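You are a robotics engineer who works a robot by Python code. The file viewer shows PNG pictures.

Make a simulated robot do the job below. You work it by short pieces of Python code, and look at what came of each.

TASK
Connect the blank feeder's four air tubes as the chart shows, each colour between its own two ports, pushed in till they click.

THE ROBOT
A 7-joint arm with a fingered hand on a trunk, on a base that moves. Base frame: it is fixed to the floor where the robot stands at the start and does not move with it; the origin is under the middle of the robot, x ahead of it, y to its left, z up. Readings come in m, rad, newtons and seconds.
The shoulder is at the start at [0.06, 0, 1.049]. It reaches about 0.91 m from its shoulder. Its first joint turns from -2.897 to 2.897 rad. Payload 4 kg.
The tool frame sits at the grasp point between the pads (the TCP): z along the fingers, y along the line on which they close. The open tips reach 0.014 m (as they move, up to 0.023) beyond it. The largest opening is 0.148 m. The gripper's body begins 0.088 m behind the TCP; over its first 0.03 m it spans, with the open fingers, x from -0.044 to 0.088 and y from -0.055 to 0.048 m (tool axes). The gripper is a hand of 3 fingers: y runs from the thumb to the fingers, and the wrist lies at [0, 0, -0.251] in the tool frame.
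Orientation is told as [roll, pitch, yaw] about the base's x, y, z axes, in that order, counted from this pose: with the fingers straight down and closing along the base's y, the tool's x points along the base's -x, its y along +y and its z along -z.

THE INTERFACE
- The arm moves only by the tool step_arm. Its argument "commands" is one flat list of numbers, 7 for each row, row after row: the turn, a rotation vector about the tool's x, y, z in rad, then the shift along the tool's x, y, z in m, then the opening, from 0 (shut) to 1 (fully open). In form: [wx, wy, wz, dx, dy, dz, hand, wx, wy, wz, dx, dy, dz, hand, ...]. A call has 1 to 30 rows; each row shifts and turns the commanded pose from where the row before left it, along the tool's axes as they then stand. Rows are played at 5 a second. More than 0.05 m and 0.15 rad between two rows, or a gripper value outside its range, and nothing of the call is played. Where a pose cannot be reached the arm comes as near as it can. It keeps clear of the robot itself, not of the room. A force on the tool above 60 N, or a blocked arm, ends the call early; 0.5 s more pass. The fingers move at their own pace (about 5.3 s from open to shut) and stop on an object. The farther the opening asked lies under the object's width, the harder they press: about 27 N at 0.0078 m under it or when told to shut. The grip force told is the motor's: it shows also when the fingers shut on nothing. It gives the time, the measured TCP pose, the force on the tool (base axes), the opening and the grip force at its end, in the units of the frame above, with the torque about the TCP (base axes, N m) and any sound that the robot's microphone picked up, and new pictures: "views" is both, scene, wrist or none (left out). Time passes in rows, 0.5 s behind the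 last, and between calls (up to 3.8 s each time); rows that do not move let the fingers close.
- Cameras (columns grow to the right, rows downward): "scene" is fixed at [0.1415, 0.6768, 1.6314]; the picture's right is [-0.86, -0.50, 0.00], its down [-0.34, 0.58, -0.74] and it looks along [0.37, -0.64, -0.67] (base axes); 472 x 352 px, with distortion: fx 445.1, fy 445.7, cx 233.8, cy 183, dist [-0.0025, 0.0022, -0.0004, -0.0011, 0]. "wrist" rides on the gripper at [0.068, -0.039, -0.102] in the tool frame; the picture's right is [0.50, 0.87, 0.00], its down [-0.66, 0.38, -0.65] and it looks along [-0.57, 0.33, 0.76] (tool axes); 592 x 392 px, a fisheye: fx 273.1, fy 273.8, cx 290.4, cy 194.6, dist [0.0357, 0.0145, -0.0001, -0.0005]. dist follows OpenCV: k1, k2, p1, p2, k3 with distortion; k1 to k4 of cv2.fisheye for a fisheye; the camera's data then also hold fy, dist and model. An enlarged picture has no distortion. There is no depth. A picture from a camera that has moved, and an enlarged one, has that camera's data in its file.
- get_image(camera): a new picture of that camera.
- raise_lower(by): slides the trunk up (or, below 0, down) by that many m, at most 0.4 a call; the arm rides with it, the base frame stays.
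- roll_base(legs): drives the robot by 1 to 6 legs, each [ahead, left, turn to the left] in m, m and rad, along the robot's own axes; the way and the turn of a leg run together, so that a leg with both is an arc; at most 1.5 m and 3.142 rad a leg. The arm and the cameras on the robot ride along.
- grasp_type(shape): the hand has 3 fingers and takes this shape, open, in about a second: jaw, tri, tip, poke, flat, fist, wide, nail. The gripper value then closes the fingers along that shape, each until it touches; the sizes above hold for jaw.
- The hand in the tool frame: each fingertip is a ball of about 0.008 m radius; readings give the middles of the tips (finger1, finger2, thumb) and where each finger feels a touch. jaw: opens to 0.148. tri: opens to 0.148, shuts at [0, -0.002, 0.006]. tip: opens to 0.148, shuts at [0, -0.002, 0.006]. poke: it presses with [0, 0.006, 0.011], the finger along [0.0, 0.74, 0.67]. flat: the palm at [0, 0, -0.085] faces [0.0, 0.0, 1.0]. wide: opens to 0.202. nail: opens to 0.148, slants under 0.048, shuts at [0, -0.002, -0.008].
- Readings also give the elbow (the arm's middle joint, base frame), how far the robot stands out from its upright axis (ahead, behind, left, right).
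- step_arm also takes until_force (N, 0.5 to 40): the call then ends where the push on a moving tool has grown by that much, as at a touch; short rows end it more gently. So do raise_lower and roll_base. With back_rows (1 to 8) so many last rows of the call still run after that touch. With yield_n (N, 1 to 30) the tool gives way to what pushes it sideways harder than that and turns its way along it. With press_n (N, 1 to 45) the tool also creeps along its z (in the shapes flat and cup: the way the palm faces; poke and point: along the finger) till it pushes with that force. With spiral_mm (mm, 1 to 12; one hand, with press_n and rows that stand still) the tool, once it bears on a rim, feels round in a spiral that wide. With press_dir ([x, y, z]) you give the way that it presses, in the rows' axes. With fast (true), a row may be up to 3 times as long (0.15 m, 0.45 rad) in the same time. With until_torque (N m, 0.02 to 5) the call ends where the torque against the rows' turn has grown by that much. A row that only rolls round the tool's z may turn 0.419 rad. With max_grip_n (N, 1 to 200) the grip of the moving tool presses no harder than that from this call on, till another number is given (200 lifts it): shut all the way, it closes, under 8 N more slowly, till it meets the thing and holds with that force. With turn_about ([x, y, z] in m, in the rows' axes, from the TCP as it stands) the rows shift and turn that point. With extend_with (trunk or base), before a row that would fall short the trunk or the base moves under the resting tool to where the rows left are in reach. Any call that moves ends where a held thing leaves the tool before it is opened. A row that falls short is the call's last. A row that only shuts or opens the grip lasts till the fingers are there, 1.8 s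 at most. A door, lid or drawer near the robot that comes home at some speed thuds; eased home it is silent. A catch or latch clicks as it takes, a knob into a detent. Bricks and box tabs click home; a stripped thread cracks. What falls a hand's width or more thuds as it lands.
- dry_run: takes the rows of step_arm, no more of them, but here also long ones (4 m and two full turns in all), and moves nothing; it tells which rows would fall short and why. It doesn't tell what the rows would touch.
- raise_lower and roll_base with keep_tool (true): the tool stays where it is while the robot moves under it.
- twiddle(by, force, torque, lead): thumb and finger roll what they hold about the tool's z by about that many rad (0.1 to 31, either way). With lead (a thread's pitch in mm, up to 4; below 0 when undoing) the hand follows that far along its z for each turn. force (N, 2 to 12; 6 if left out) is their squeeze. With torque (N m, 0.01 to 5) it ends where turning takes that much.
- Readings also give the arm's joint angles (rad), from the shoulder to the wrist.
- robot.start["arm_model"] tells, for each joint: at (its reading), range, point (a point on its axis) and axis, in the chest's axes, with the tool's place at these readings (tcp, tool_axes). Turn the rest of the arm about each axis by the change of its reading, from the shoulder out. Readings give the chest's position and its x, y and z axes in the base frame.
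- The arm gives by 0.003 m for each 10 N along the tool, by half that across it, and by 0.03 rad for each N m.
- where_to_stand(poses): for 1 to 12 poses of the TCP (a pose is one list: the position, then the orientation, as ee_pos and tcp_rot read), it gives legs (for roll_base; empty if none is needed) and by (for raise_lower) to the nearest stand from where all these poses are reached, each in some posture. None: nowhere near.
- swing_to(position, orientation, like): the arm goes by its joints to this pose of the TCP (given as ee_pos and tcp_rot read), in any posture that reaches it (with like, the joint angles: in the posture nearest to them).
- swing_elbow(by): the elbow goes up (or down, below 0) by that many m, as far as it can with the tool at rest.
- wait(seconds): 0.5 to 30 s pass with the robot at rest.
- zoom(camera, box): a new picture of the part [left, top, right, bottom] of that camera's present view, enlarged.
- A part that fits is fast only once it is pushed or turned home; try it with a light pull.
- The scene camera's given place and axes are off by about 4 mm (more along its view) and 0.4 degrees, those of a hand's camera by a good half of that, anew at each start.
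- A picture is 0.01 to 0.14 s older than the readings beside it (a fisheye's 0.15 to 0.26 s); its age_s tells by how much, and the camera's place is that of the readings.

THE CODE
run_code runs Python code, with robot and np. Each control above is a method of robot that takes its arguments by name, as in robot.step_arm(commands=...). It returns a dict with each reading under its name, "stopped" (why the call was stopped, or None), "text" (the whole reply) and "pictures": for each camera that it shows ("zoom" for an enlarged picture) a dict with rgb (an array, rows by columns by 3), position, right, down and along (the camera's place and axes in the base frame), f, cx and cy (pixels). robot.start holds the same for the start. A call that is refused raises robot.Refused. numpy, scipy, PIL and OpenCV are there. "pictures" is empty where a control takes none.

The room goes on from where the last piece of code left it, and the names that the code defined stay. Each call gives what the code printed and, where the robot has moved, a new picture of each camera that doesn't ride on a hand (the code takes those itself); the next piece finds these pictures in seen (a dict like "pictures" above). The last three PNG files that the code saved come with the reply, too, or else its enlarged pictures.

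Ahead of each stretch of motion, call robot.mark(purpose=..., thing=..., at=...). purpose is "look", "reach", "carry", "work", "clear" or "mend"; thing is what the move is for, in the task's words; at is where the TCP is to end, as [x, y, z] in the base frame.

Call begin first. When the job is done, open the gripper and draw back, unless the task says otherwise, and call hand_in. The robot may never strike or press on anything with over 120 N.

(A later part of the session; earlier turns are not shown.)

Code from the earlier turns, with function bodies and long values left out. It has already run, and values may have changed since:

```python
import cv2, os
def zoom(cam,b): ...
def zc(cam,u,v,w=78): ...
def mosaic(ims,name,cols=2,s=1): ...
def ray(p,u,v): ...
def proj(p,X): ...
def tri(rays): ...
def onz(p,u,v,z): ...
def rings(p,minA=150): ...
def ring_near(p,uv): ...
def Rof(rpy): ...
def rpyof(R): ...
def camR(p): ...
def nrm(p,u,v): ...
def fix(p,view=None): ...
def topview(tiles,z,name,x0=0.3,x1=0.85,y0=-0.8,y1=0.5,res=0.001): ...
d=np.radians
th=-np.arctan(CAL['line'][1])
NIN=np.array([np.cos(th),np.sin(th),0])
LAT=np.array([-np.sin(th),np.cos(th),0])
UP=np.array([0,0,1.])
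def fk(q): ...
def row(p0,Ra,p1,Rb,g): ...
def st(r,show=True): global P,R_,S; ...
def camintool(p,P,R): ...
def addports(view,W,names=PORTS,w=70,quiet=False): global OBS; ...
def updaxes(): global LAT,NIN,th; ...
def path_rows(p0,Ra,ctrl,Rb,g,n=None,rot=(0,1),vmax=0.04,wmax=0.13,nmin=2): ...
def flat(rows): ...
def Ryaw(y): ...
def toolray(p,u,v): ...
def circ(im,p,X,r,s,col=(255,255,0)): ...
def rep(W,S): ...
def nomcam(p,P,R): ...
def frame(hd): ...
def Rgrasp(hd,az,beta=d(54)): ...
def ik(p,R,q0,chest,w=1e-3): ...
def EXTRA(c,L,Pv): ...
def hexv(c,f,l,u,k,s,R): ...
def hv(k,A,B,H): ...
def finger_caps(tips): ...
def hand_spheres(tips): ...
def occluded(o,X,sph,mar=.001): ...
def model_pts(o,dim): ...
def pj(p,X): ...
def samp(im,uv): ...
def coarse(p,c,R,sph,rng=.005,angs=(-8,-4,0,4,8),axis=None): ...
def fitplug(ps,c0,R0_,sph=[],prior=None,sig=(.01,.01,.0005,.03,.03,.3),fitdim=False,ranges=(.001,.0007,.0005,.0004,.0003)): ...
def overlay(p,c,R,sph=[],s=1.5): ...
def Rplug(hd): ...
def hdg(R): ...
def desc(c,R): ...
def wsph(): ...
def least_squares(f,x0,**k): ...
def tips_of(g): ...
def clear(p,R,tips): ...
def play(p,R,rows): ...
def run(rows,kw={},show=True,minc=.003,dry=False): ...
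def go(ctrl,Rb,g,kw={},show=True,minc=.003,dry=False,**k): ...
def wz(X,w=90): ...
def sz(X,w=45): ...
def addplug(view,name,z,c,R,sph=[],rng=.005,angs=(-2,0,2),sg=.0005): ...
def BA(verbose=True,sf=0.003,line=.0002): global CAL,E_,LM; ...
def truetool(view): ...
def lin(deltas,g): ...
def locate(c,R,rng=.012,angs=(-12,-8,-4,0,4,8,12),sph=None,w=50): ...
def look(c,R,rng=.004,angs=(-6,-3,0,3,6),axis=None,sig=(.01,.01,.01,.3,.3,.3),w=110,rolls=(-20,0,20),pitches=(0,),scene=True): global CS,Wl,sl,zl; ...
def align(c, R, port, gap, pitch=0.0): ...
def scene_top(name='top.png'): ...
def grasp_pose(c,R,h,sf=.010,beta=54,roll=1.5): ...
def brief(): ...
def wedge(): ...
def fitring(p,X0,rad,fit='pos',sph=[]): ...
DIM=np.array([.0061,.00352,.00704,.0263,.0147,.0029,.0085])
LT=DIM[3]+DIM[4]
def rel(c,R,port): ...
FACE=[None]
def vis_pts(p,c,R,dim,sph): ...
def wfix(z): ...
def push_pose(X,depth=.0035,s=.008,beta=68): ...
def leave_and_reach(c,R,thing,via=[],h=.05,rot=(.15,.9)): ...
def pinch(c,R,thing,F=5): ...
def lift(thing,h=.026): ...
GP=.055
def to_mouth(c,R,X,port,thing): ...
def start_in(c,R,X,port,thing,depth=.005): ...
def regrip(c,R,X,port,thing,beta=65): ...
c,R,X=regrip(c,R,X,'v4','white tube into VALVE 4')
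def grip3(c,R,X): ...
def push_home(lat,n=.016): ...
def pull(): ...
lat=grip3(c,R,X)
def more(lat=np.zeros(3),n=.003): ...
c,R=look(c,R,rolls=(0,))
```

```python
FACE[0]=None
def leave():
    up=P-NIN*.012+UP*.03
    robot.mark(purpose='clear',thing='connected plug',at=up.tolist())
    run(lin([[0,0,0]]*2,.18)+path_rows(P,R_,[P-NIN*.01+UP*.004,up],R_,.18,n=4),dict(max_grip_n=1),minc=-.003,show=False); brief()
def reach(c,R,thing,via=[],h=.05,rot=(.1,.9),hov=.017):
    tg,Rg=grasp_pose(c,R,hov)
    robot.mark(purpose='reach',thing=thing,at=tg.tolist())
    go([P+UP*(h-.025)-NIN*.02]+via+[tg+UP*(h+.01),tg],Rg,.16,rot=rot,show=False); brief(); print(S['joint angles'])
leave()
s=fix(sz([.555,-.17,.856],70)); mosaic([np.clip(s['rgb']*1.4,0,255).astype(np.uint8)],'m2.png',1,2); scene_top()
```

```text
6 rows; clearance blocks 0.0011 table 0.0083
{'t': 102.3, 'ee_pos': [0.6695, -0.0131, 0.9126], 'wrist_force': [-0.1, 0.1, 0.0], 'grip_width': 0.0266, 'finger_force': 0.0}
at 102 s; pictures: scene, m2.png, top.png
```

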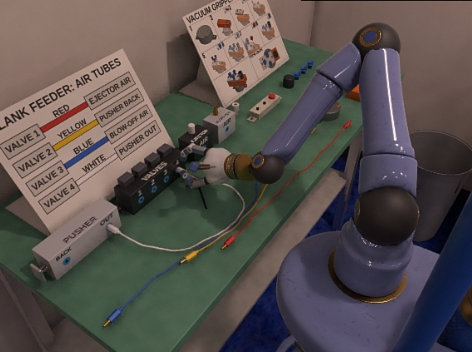

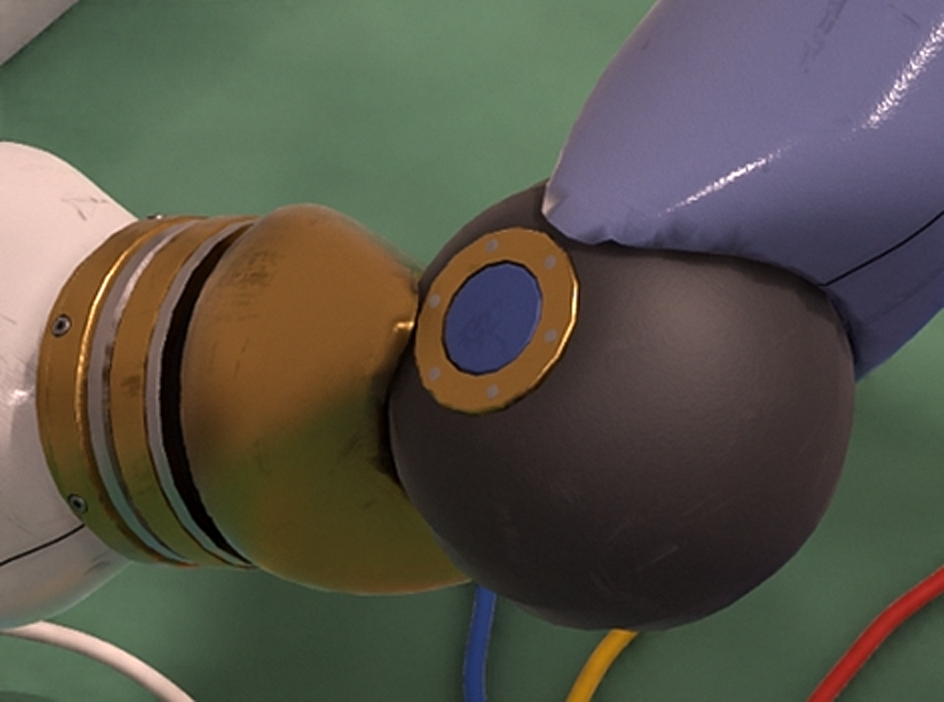

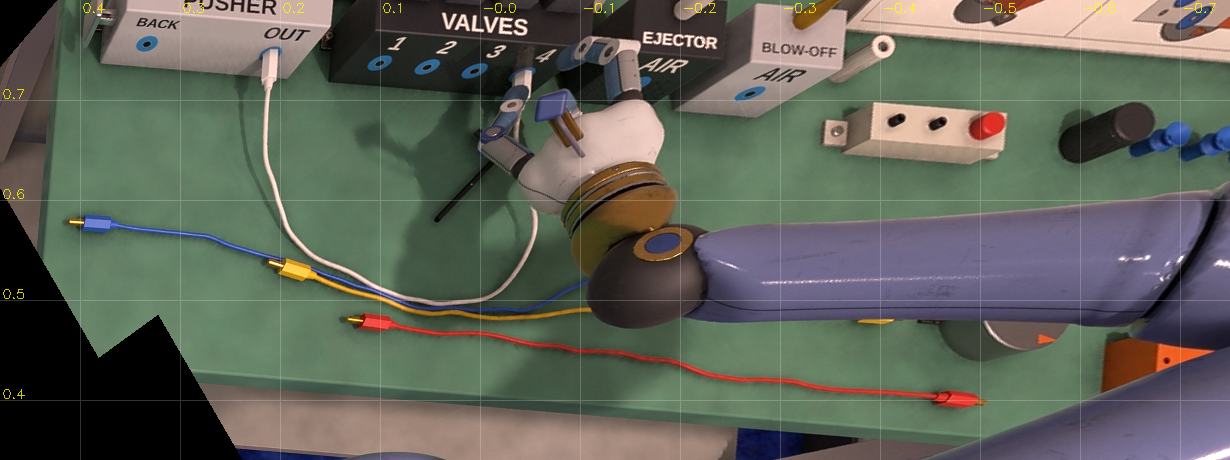

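```python
R=Rplug(d(-62)); c=np.array([.570,-.199,CAL['zc']])-R[:,0]*LT
reach(c,R,'blue tube, right plug',h=.03)
c,R=look(c,R,rng=.012,angs=(-9,-6,-3,0,3,6,9),sig=(.01,.01,.003,.3,.02,.3),w=120)
```

```text
15 rows; clearance blocks 0.0215 table 0.0121
Traceback (most recent call last):
  File "code63", line 3, in <module>
    reach(c,R,'blue tube, right plug',h=.03)
    ~~~~~^^^^^^^^^^^^^^^^^^^^^^^^^^^^^^^^^^^
  File "code62", line 10, in reach
    go([P+UP*(h-.025)-NIN*.02]+via+[tg+UP*(h+.01),tg],Rg,.16,rot=rot,show=False); brief(); print(S['joint angles'])
    ~~^^^^^^^^^^^^^^^^^^^^^^^^^^^^^^^^^^^^^^^^^^^^^^^^^^^^^^^^^^^^^^^^^^^^^^^^^^
  File "code20", line 21, in go
    def go(ctrl,Rb,g,kw={},show=True,minc=.003,dry=False,**k): return run(path_rows(P,R_,ctrl,Rb,g,**k),kw,show,minc,dry)
                                                                      ~~~^^^^^^^^^^^^^^^^^^^^^^^^^^^^^^^^^^^^^^^^^^^^^^^^
  File "code20", line 19, in run
    if not t.startswith('every row') or cs[:,0].min()<minc: raise RuntimeError(t+str(cs))
                                                            ^^^^^^^^^^^^^^^^^^^^^^^^^^^^^
RuntimeError: would fall short: row 3, 4, 5, 6 (row 3: joint 4 at its end (1 is at the shoulder); short by 0.007 m and 0.035 rad; another posture of the arm reaches the last pose; with extend_with the robot looks for a place from which the rows are in reach)
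fingertips at the last pose, as now bent (base frame): [[0.563, -0.188, 0.9], [0.538, -0.179, 0.874], [0.571, -0.162, 0.874]][[0.0215 0.0392]
 [0.0264 0.0403]
 [0.033  0.0415]
 [0.0413 0.0428]
 [0.0511 0.0442]
 [0.062  0.0456]
 [0.0734 0.0469]
 [0.0849 0.048 ]
 [0.0952 0.0472]
 [0.1032 0.0438]
 [0.1092 0.0376]
 [0.1129 0.0294]
 [0.1142 0.0216]
 [0.1138 0.016 ]
 [0.1118 0.0121]]
at 102 s; pictures: scene
```

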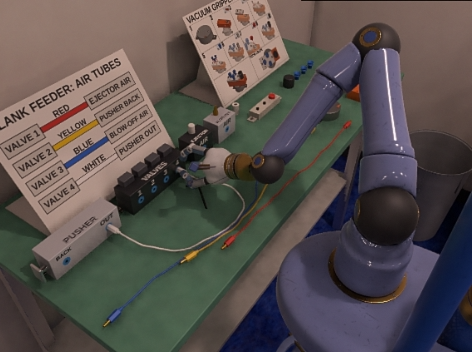

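```python
robot.mark(purpose='reach',thing='blue tube, right plug',at=grasp_pose(c,R,.017)[0].tolist())
st(robot.roll_base(legs=[[-0.08,0,0]]),False); brief()
reach(c,R,'blue tube, right plug',h=.03)
c,R=look(c,R,rng=.012,angs=(-9,-6,-3,0,3,6,9),sig=(.01,.01,.003,.3,.02,.3),w=120)
```

```text
{'t': 103.6, 'ee_pos': [0.5889, -0.0123, 0.9129], 'wrist_force': [-0.3, 0.0, 0.0], 'grip_width': 0.0266, 'finger_force': 0.1}
15 rows; clearance blocks 0.0993 table 0.0121
Traceback (most recent call last):
  File "code64", line 4, in <module>
    reach(c,R,'blue tube, right plug',h=.03)
    ~~~~~^^^^^^^^^^^^^^^^^^^^^^^^^^^^^^^^^^^
  File "code62", line 10, in reach
    go([P+UP*(h-.025)-NIN*.02]+via+[tg+UP*(h+.01),tg],Rg,.16,rot=rot,show=False); brief(); print(S['joint angles'])
    ~~^^^^^^^^^^^^^^^^^^^^^^^^^^^^^^^^^^^^^^^^^^^^^^^^^^^^^^^^^^^^^^^^^^^^^^^^^^
  File "code20", line 21, in go
    def go(ctrl,Rb,g,kw={},show=True,minc=.003,dry=False,**k): return run(path_rows(P,R_,ctrl,Rb,g,**k),kw,show,minc,dry)
                                                                      ~~~^^^^^^^^^^^^^^^^^^^^^^^^^^^^^^^^^^^^^^^^^^^^^^^^
  File "code20", line 19, in run
    if not t.startswith('every row') or cs[:,0].min()<minc: raise RuntimeError(t+str(cs))
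                                                            ^^^^^^^^^^^^^^^^^^^^^^^^^^^^^
RuntimeError: would fall short: row 4 (row 4: joint 4 at its end (1 is at the shoulder); short by 0.013 m and 0.07 rad; another posture of the arm reaches the last pose; with extend_with the robot looks for a place from which the rows are in reach)
fingertips at the last pose, as now bent (base frame): [[0.563, -0.188, 0.898], [0.538, -0.179, 0.873], [0.57, -0.162, 0.873]][[0.0993 0.0394]
 [0.1034 0.0405]
 [0.1077 0.0418]
 [0.1114 0.0432]
 [0.1143 0.0446]
 [0.1162 0.0459]
 [0.1175 0.0472]
 [0.1182 0.0481]
 [0.1186 0.0469]
 [0.1173 0.0429]
 [0.1162 0.0359]
 [0.1154 0.0275]
 [0.1149 0.0204]
 [0.1136 0.0155]
 [0.1118 0.0121]]
at 104 s; pictures: scene
```

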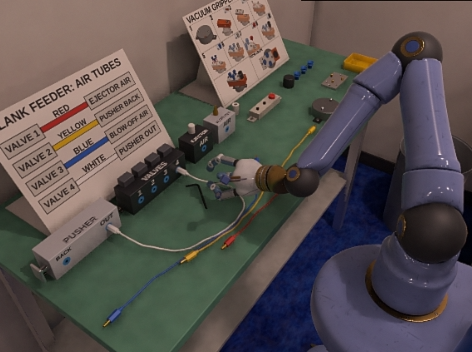

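```python
def reach(c,R,thing,via=[],h=.03,rot=(0,.9),hov=.017):
    tg,Rg=grasp_pose(c,R,hov)
    robot.mark(purpose='reach',thing=thing,at=tg.tolist())
    go(via+[tg+UP*(h+.01),tg],Rg,.16,rot=rot,show=False); brief(); print(S['joint angles'])
reach(c,R,'blue tube, right plug')
c,R=look(c,R,rng=.012,angs=(-9,-6,-3,0,3,6,9),sig=(.01,.01,.003,.3,.02,.3),w=120)
```

```text
13 rows; clearance blocks 0.0964 table 0.0121
{'t': 106.7, 'ee_pos': [0.5549, -0.172, 0.8849], 'wrist_force': [-0.2, 1.1, 0.3], 'grip_width': 0.0261, 'finger_force': 1.1}
[1.031, 0.958, 1.11, 2.215, 1.045, -1.449, 0.29]
wrist 0.83 rear [ 0.5473 -0.1596  0.8569] tip [ 0.5681 -0.1949  0.8572] heading -59.6 pitch(up) 0.4 roll 1.0 [(69, 73)] 0.32 [ 0.4  0.5  0.8 15.5 10.7  7.9]
scene 0.03 rear [ 0.5483 -0.1556  0.8569] tip [ 0.567  -0.1921  0.8572] heading -62.8 pitch(up) 0.3 roll 0.5 [(9, 102)] 0.24
tips in plug frame [[30.8, -1.1, 39.9], [10.9, -18.3, 15.4], [13.6, 17.7, 17.4]]
at 107 s; pictures: scene, m1.png
```

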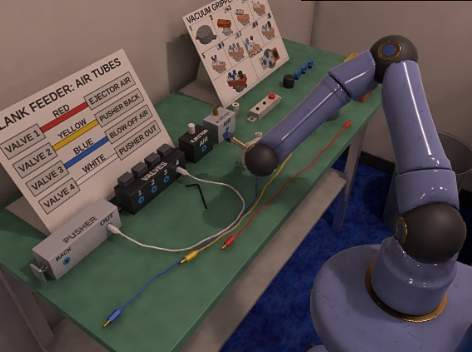

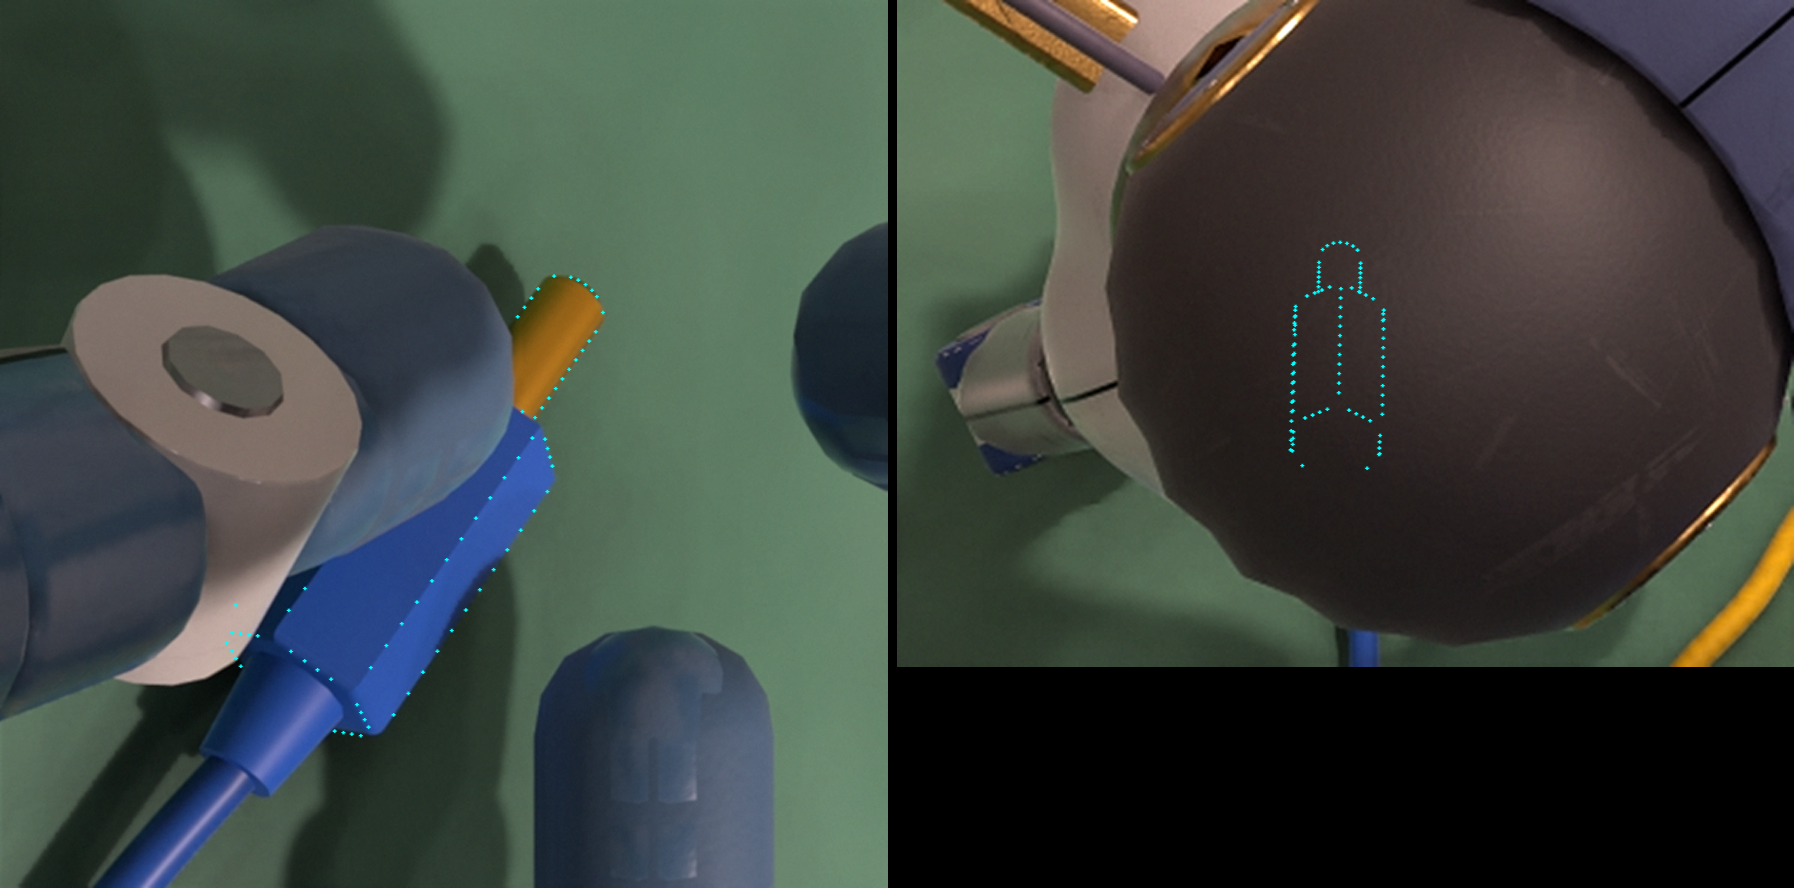

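```python
def pinch(c,R,thing,F=4.5,h=-.0012):
    tg,Rg=grasp_pose(c,R,h); tg[2]+=.5*np.clip(c[2]+.001-CAL['zc'],-.002,.002); dl=tg-P; hh=dl*[1,1,0]; v=dl*[0,0,1]
    robot.mark(purpose='reach',thing=thing,at=tg.tolist())
    run(path_rows(P,R_,[P+hh+v*.25,tg],Rg,lambda t:.16 if t<.7 else .128,n=5)+lin([[0,0,0]]*2,.128),dict(max_grip_n=1),show=False); brief()
    fz=S.get('mean force',S['wrist_force'])[2]
    dz=float(np.clip((6.5-fz)/2500,-.001,.003)); print('press more',dz)
    for k in range(3):
        run(lin([[0,0,-dz]],.128 if k==0 else GP)+lin([[0,0,0]]*5,GP),dict(max_grip_n=F),show=False); brief()
        if not S['stopped']: break
        dz=.0015
    return R_.T@(c-tg-UP*.002),R_.T@R
ct,Rt_=pinch(c,R,'blue tube, right plug')
lift('blue tube to BLOW-OFF AIR')
c,R=look(P+R_@ct,R_@Rt_)
```

```text
7 rows; clearance blocks 0.1095 table -0.0052
{'t': 108.2, 'ee_pos': [0.553, -0.1669, 0.8673], 'wrist_force': [0.8, 0.9, 4.7], 'mean force': [0.44, -0.21, 4.76], 'grip_width': 0.0194, 'finger_force': 1.0, 'touch': [None, [-0.0196, 0.0073, 0.01], [-0.0051, -0.0171, 0.0138]]}
press more 0.0006960000000000001
6 rows; clearance blocks 0.1091 table -0.0055
{'t': 109.5, 'ee_pos': [0.5527, -0.1668, 0.8665], 'wrist_force': [2.0, 1.0, 3.2], 'mean force': [0.71, 1.11, 4.09], 'grip_width': 0.0174, 'finger_force': 4.6, 'touch': [None, [-0.0103, 0.0038, 0.0053], [-0.0047, -0.0122, 0.0103]]}
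5 rows; clearance blocks 0.1103 table -0.0017
{'t': 110.8, 'ee_pos': [0.5527, -0.1684, 0.8912], 'wrist_force': [-0.1, 0.4, 0.2], 'grip_width': 0.0175, 'finger_force': 3.0, 'touch': [None, [-0.0102, 0.0023, 0.0059], [-0.0039, -0.0101, 0.0053]]}
wedge half-angle 6.9
wrist 0.86 rear [ 0.5474 -0.1621  0.879 ] tip [ 0.5693 -0.1967  0.8801] heading -57.7 pitch(up) 1.4 roll 7.0 [(57, 62)] 0.41 [ 0.5  0.5  0.8 21.1  9.5  8.3]
scene 0.03 rear [ 0.5456 -0.154   0.879 ] tip [ 0.5676 -0.1887  0.8801] heading -57.6 pitch(up) 1.5 roll 7.0 [(3, 65)] 0.13
tips in plug frame [[17.7, -1.1, 18.7], [8.5, -13.2, 2.3], [7.7, 14.3, 3.9]]
at 111 s; pictures: scene, m1.png
```

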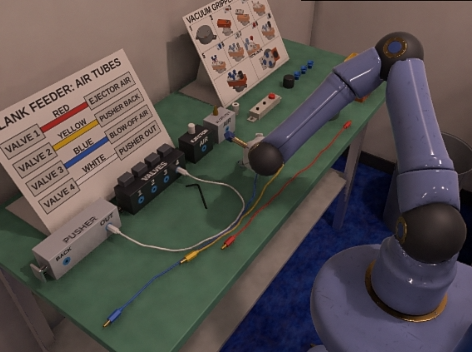

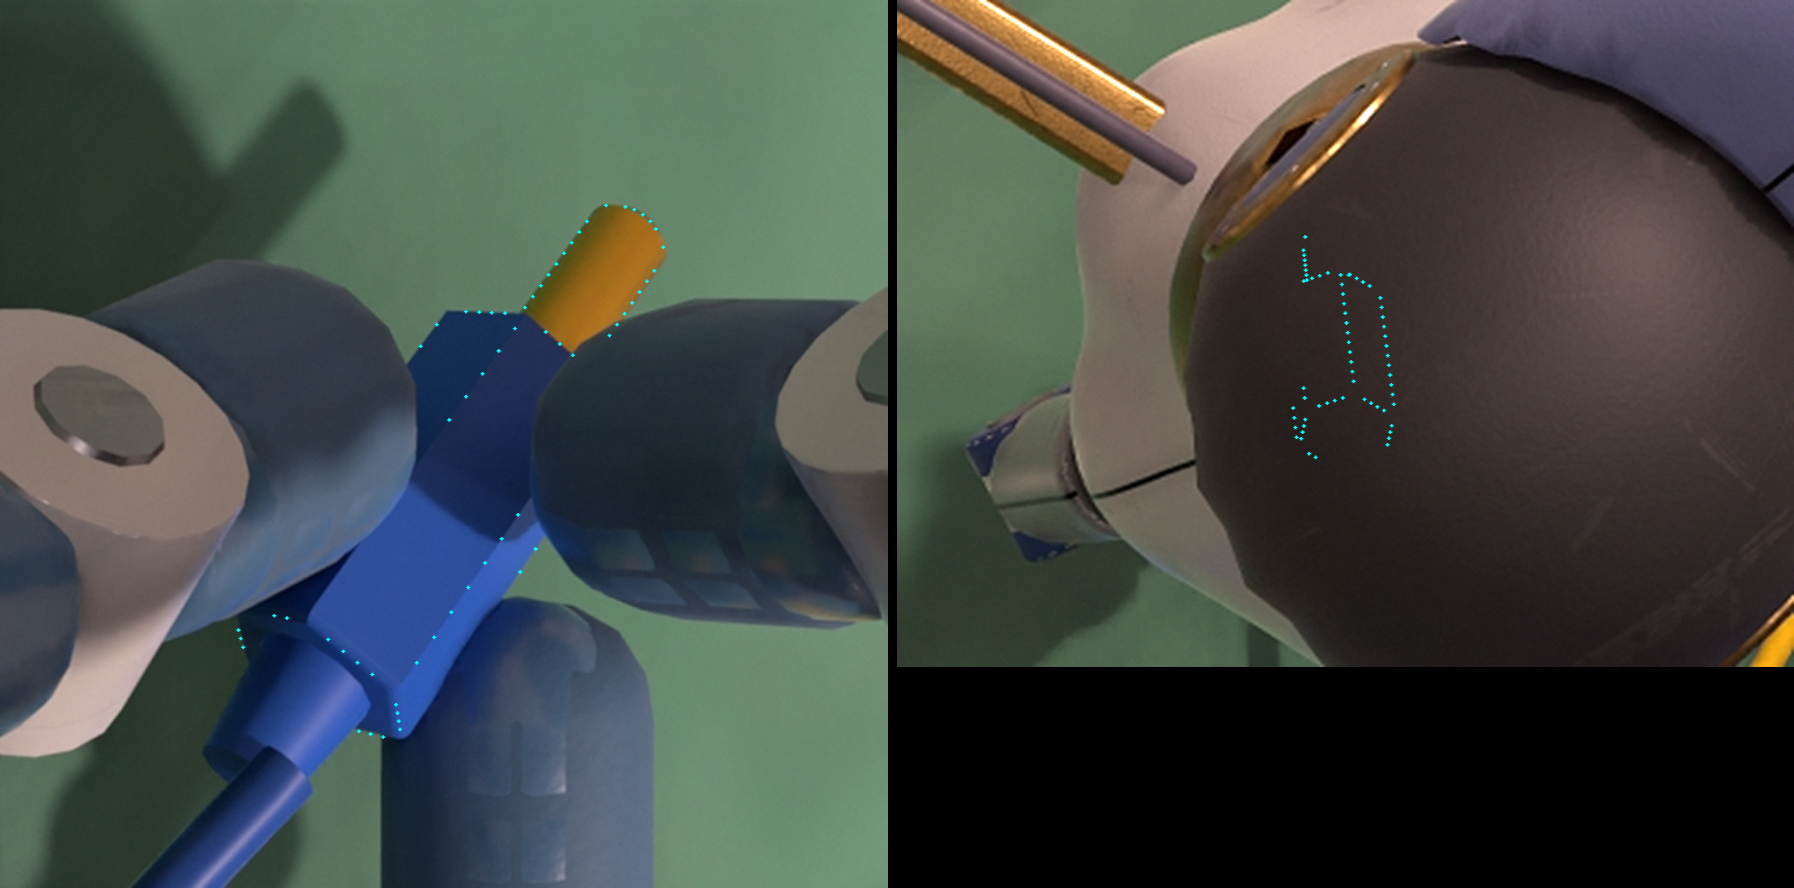

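```python
def carry(c,R,port,thing,via,rot,gap=.007,**k):
    ct,Rt_=R_.T@(c-P),R_.T@R; tg,Rg=align(c,R,LM[port]-UP*.001,gap)
    robot.mark(purpose='carry',thing=thing,at=tg.tolist())
    go(via(tg)+[tg],Rg,GP,rot=rot,show=False,**{**dict(vmax=.02,wmax=.11),**k}); brief(); wedge(); print(S['joint angles'])
    c,R=look(P+R_@ct,R_@Rt_,rolls=(0,),pitches=(0,-10,10),angs=(-12,-8,-4,0,4,8,12)); X=rel(c,R,port) if not S['stopped'] else None; mosaic([Wl['rgb']],'w0.png',1,2); scene_top()
    return c,R,X
c,R,X=carry(c,R,'bo','blue tube to BLOW-OFF AIR',lambda tg:[tg-NIN*.045-LAT*.02],(.3,1),vmax=.016)
```

```text
18 rows; clearance blocks 0.0205 table 0.0202
{'t': 114.9, 'ee_pos': [0.6475, -0.2343, 0.8911], 'wrist_force': [0.4, 0.1, -0.8], 'grip_width': 0.0139, 'finger_force': 2.9, 'touch': [None, [-0.0101, 0.0025, 0.0061], [-0.0039, -0.0088, 0.006]]}
wedge half-angle 7.3
[1.389, 0.956, 1.002, 1.92, 0.567, -0.208, -0.38]
wrist 0.76 rear [ 0.64   -0.235   0.8786] tip [ 0.6806 -0.2407  0.8784] heading -8.0 pitch(up) -0.3 roll 5.7 [(44, 44)] 0.24 [ 0.7  0.8  1.1 32.  13.5 10.9]
scene 0.83 rear [ 0.6426 -0.2384  0.8784] tip [ 0.6832 -0.2442  0.8781] heading -8.1 pitch(up) -0.4 roll 5.5 [(50, 52)] 0.37
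tips in plug frame [[17.1, 2.2, 18.5], [8.3, -12.6, 3.2], [7.6, 13.7, 3.9]]
ring [ 0.6862 -0.2374  0.8795] 105 rms 0.16 | tip-port: in -5.3 left -3.8 up -1.1 mm, yaw -3.3 pitch -0.3
at 118 s; pictures: scene, m1.png, w0.png, top.png
```

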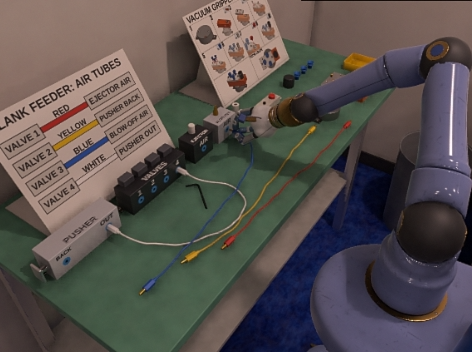

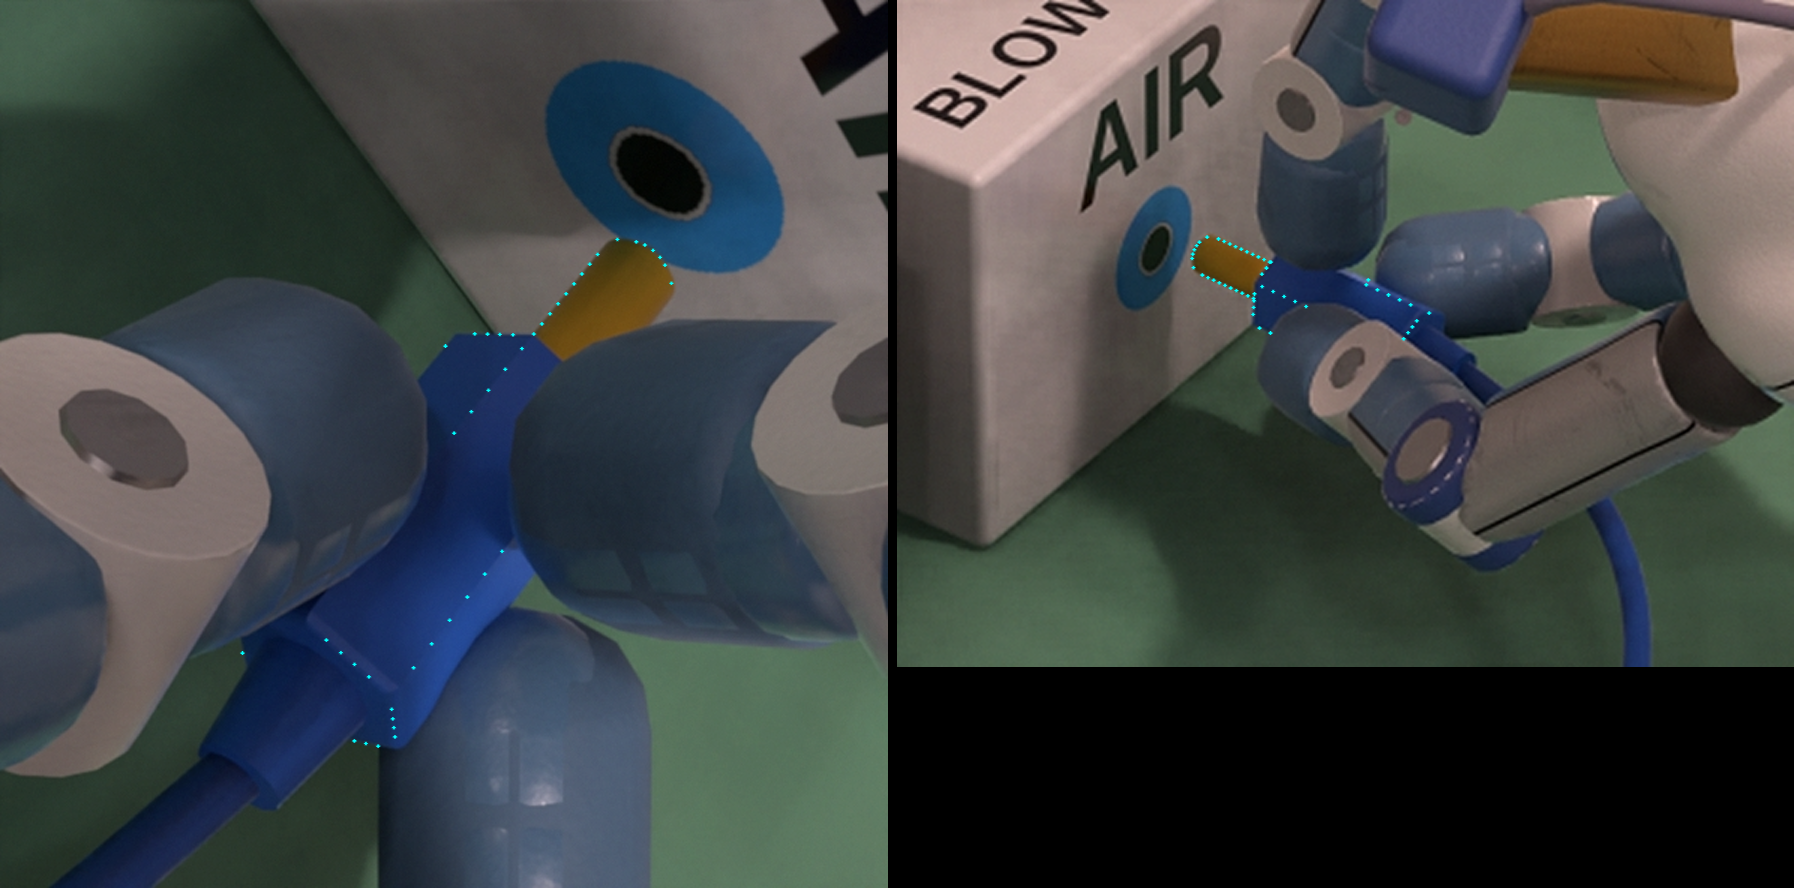

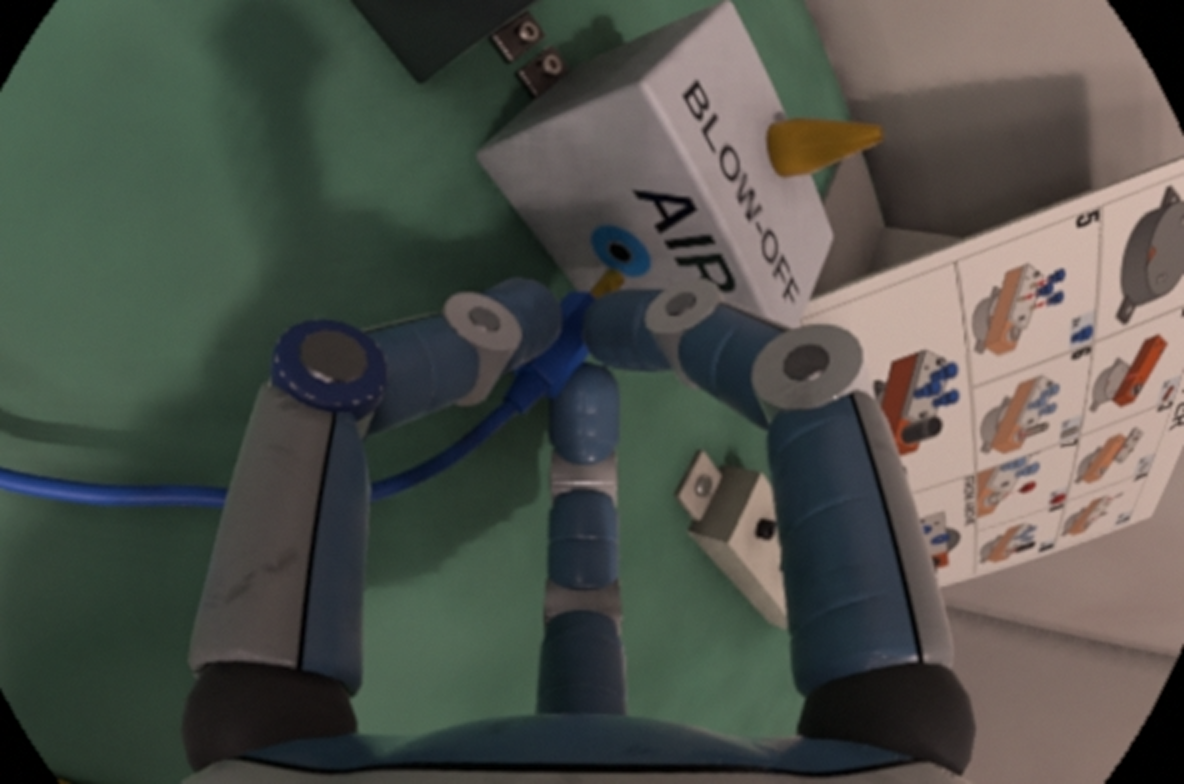

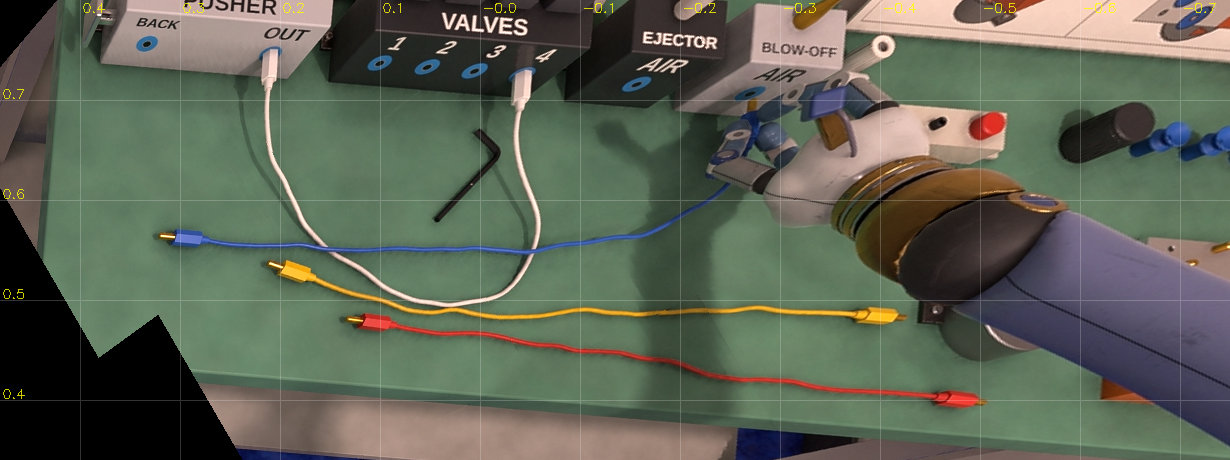

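```python
c,R,X=to_mouth(c,R,X,'bo','blue tube to BLOW-OFF AIR'); os.replace('m1.png','m0.png')
c,R,X=start_in(c,R,X,'bo','blue tube into BLOW-OFF AIR')
```

```text
3 rows; clearance blocks 0.0185 table 0.0209
{'t': 118.8, 'ee_pos': [0.6514, -0.2322, 0.8919], 'wrist_force': [-0.2, 0.8, -1.6], 'grip_width': 0.0135, 'finger_force': 3.1, 'touch': [None, [-0.0096, 0.0027, 0.007], [-0.0038, -0.0094, 0.0056]]}
wrist 0.77 rear [ 0.6442 -0.2335  0.8791] tip [ 0.6851 -0.2369  0.8792] heading -4.8 pitch(up) 0.1 roll 3.7 [(36, 44)] 0.28 [ 0.8  0.8  1.2 41.6 15.1 10.4]
scene 0.76 rear [ 0.6455 -0.2378  0.8789] tip [ 0.6864 -0.2415  0.8785] heading -5.2 pitch(up) -0.6 roll 4.2 [(41, 44)] 0.49
tips in plug frame [[16.7, 2.2, 18.8], [8.6, -11.7, 3.8], [7.3, 13.8, 4.3]]
ring [ 0.688  -0.2366  0.8801] 75 rms 0.22 | tip-port: in -2.9 left -0.5 up -1.0 mm, yaw -0.0 pitch 0.1
7 rows; clearance blocks 0.0099 table 0.0225
{'t': 120.4, 'ee_pos': [0.6604, -0.2319, 0.8946], 'wrist_force': [1.0, -0.5, 0.9], 'mean force': [0.29, 0.18, -0.06], 'grip_width': 0.0107, 'finger_force': 0.5, 'stopped': 'stopped in row 7: the held thing left the tool; the commanded pose is now the measured one'}
wrist 0.35 rear [ 0.6567 -0.2398  0.8762] tip [ 0.6977 -0.2422  0.8763] heading -3.5 pitch(up) 0.2 roll 6.9 [(8, 15)] 0.47 [  3.7   3.7   4.7 130.7 150.6 164.7]
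scene 0.34 rear [ 0.6559 -0.2376  0.8758] tip [ 0.6967 -0.241   0.8779] heading -4.8 pitch(up) 3.0 roll 6.5 [(21, 31)] 0.83
tips in plug frame [[14.5, 8.2, 24.6], [2.4, -2.2, 10.0], [3.0, 18.9, 10.7]]
ring [ 0.6885 -0.2368  0.8802] 53 rms 0.15 | tip-port: in 9.5 left -4.7 up -3.9 mm, yaw 1.2 pitch 0.2
at 121 s; pictures: scene, m0.png, m1.png
```

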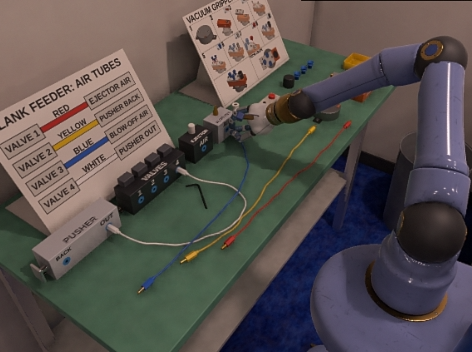

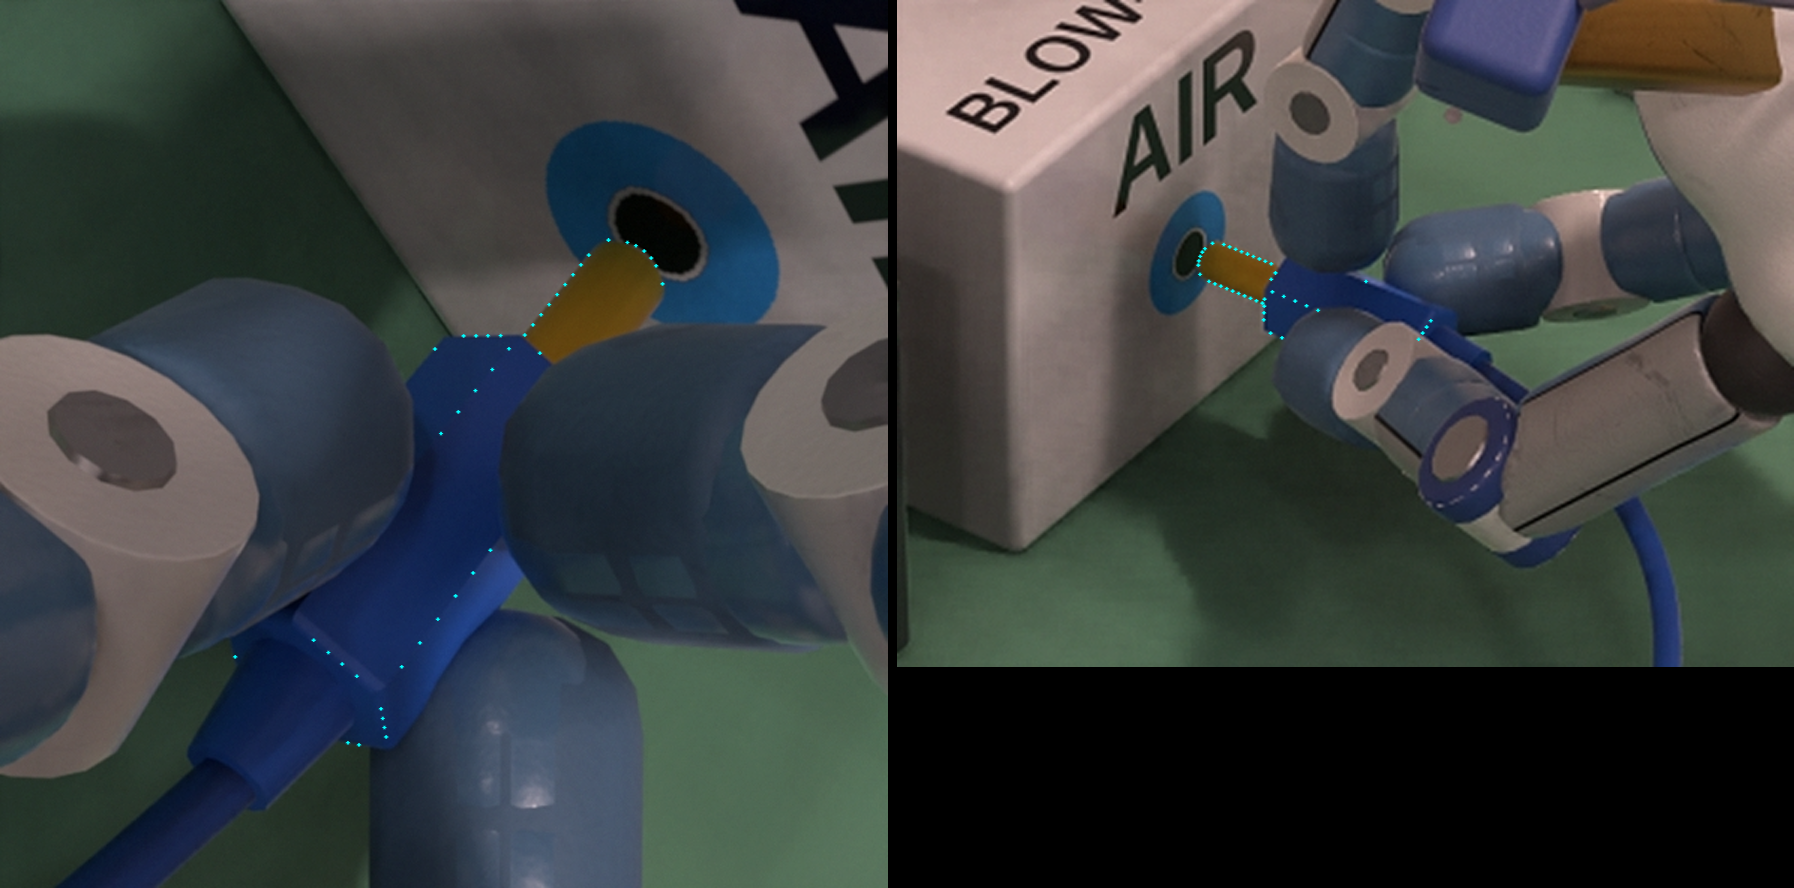

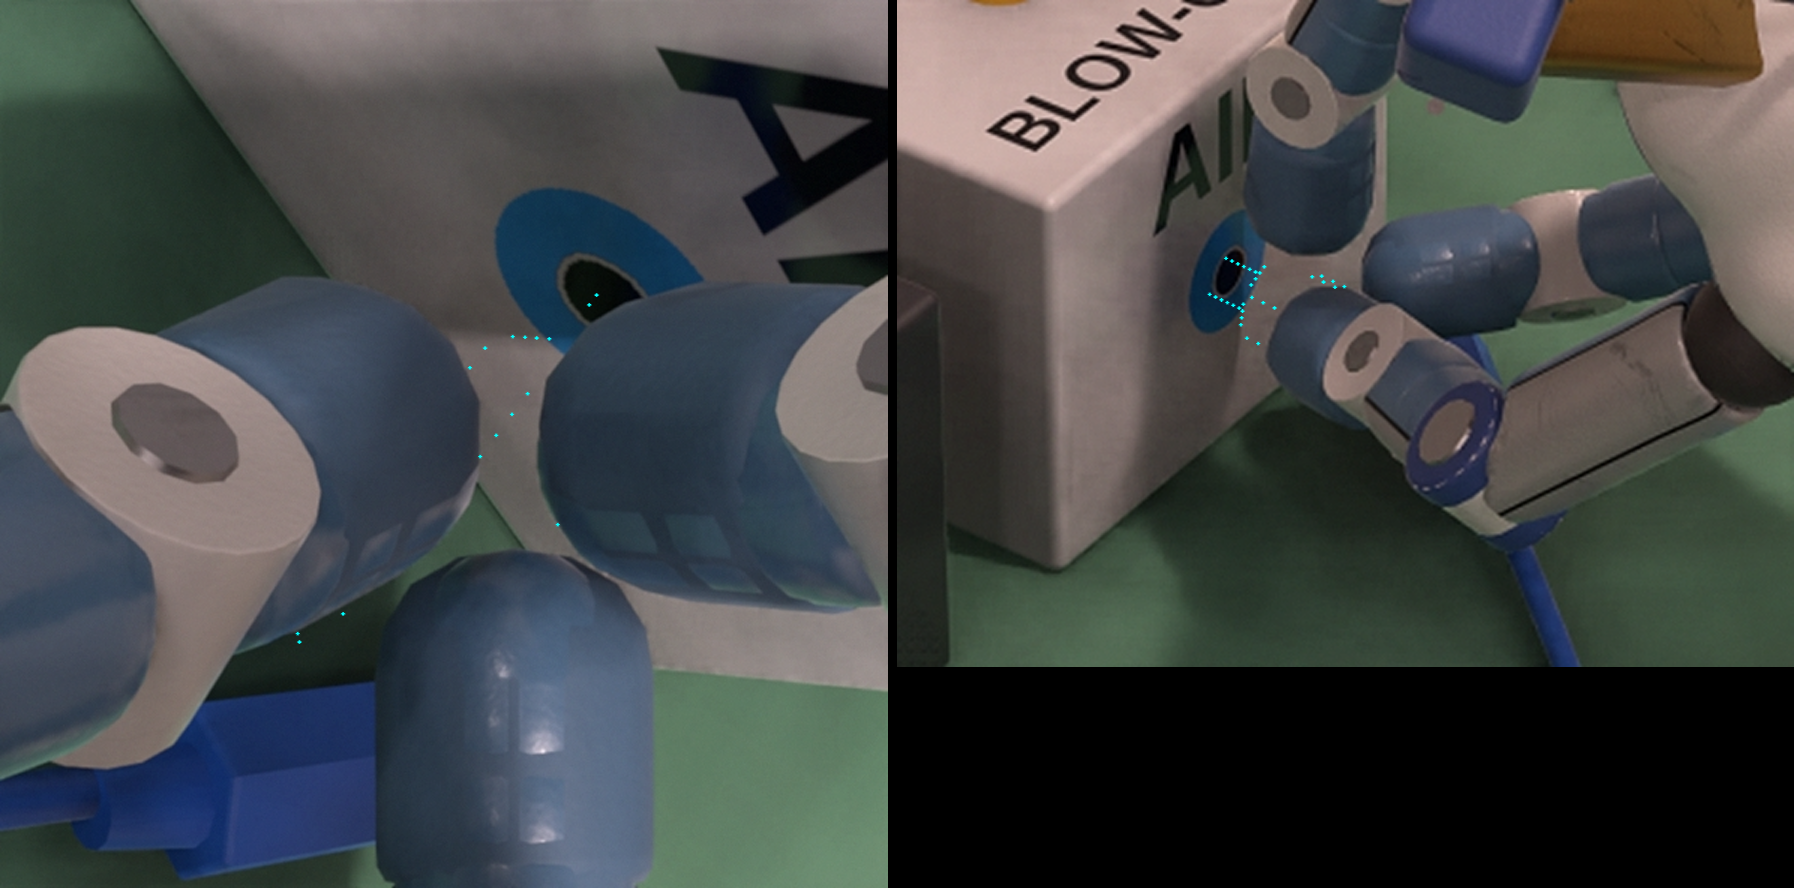

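```python
FACE[0]=None
zf=wfix(zl); a_=onz(zf,170/1.5,800/1.5,CAL['zc']-.001); b_=onz(zf,375/1.5,770/1.5,CAL['zc']-.001); R=Rplug(np.arctan2(*(b_-a_)[1::-1])); c=a_; print(desc(c,R))
c,R=look(c,R,rng=.006,angs=(-9,-6,-3,0,3,6,9),sig=(.01,.01,.003,.3,.02,.3),w=130); mosaic([Wl['rgb']],'w0.png',1,2)
print(clear(*grasp_pose(c,R,0),tips_of(.16)))
```

```text
rear [ 0.6466 -0.2444  0.857 ] tip [ 0.6744 -0.2745  0.857 ] heading -47.3 pitch(up) 0.0 roll -0.0
wrist 0.69 rear [ 0.6488 -0.2421  0.8585] tip [ 0.6766 -0.2722  0.8582] heading -47.3 pitch(up) -0.4 roll 24.7 [(34, 42)] 0.37 [ 0.9  0.6  1.1 18.3 19.1 19. ]
scene 0.39 rear [ 0.6485 -0.2449  0.8585] tip [ 0.6773 -0.2741  0.8585] heading -45.3 pitch(up) 0.0 roll 26.1 [(15, 16)] 0.58
tips in plug frame [[8.4, 23.4, 42.4], [6.9, 7.5, 27.7], [-7.3, 23.1, 28.5]]
(np.float64(0.010847003042745338), np.float64(-0.004905651683942849))
at 121 s; pictures: m1.png, w0.png
```

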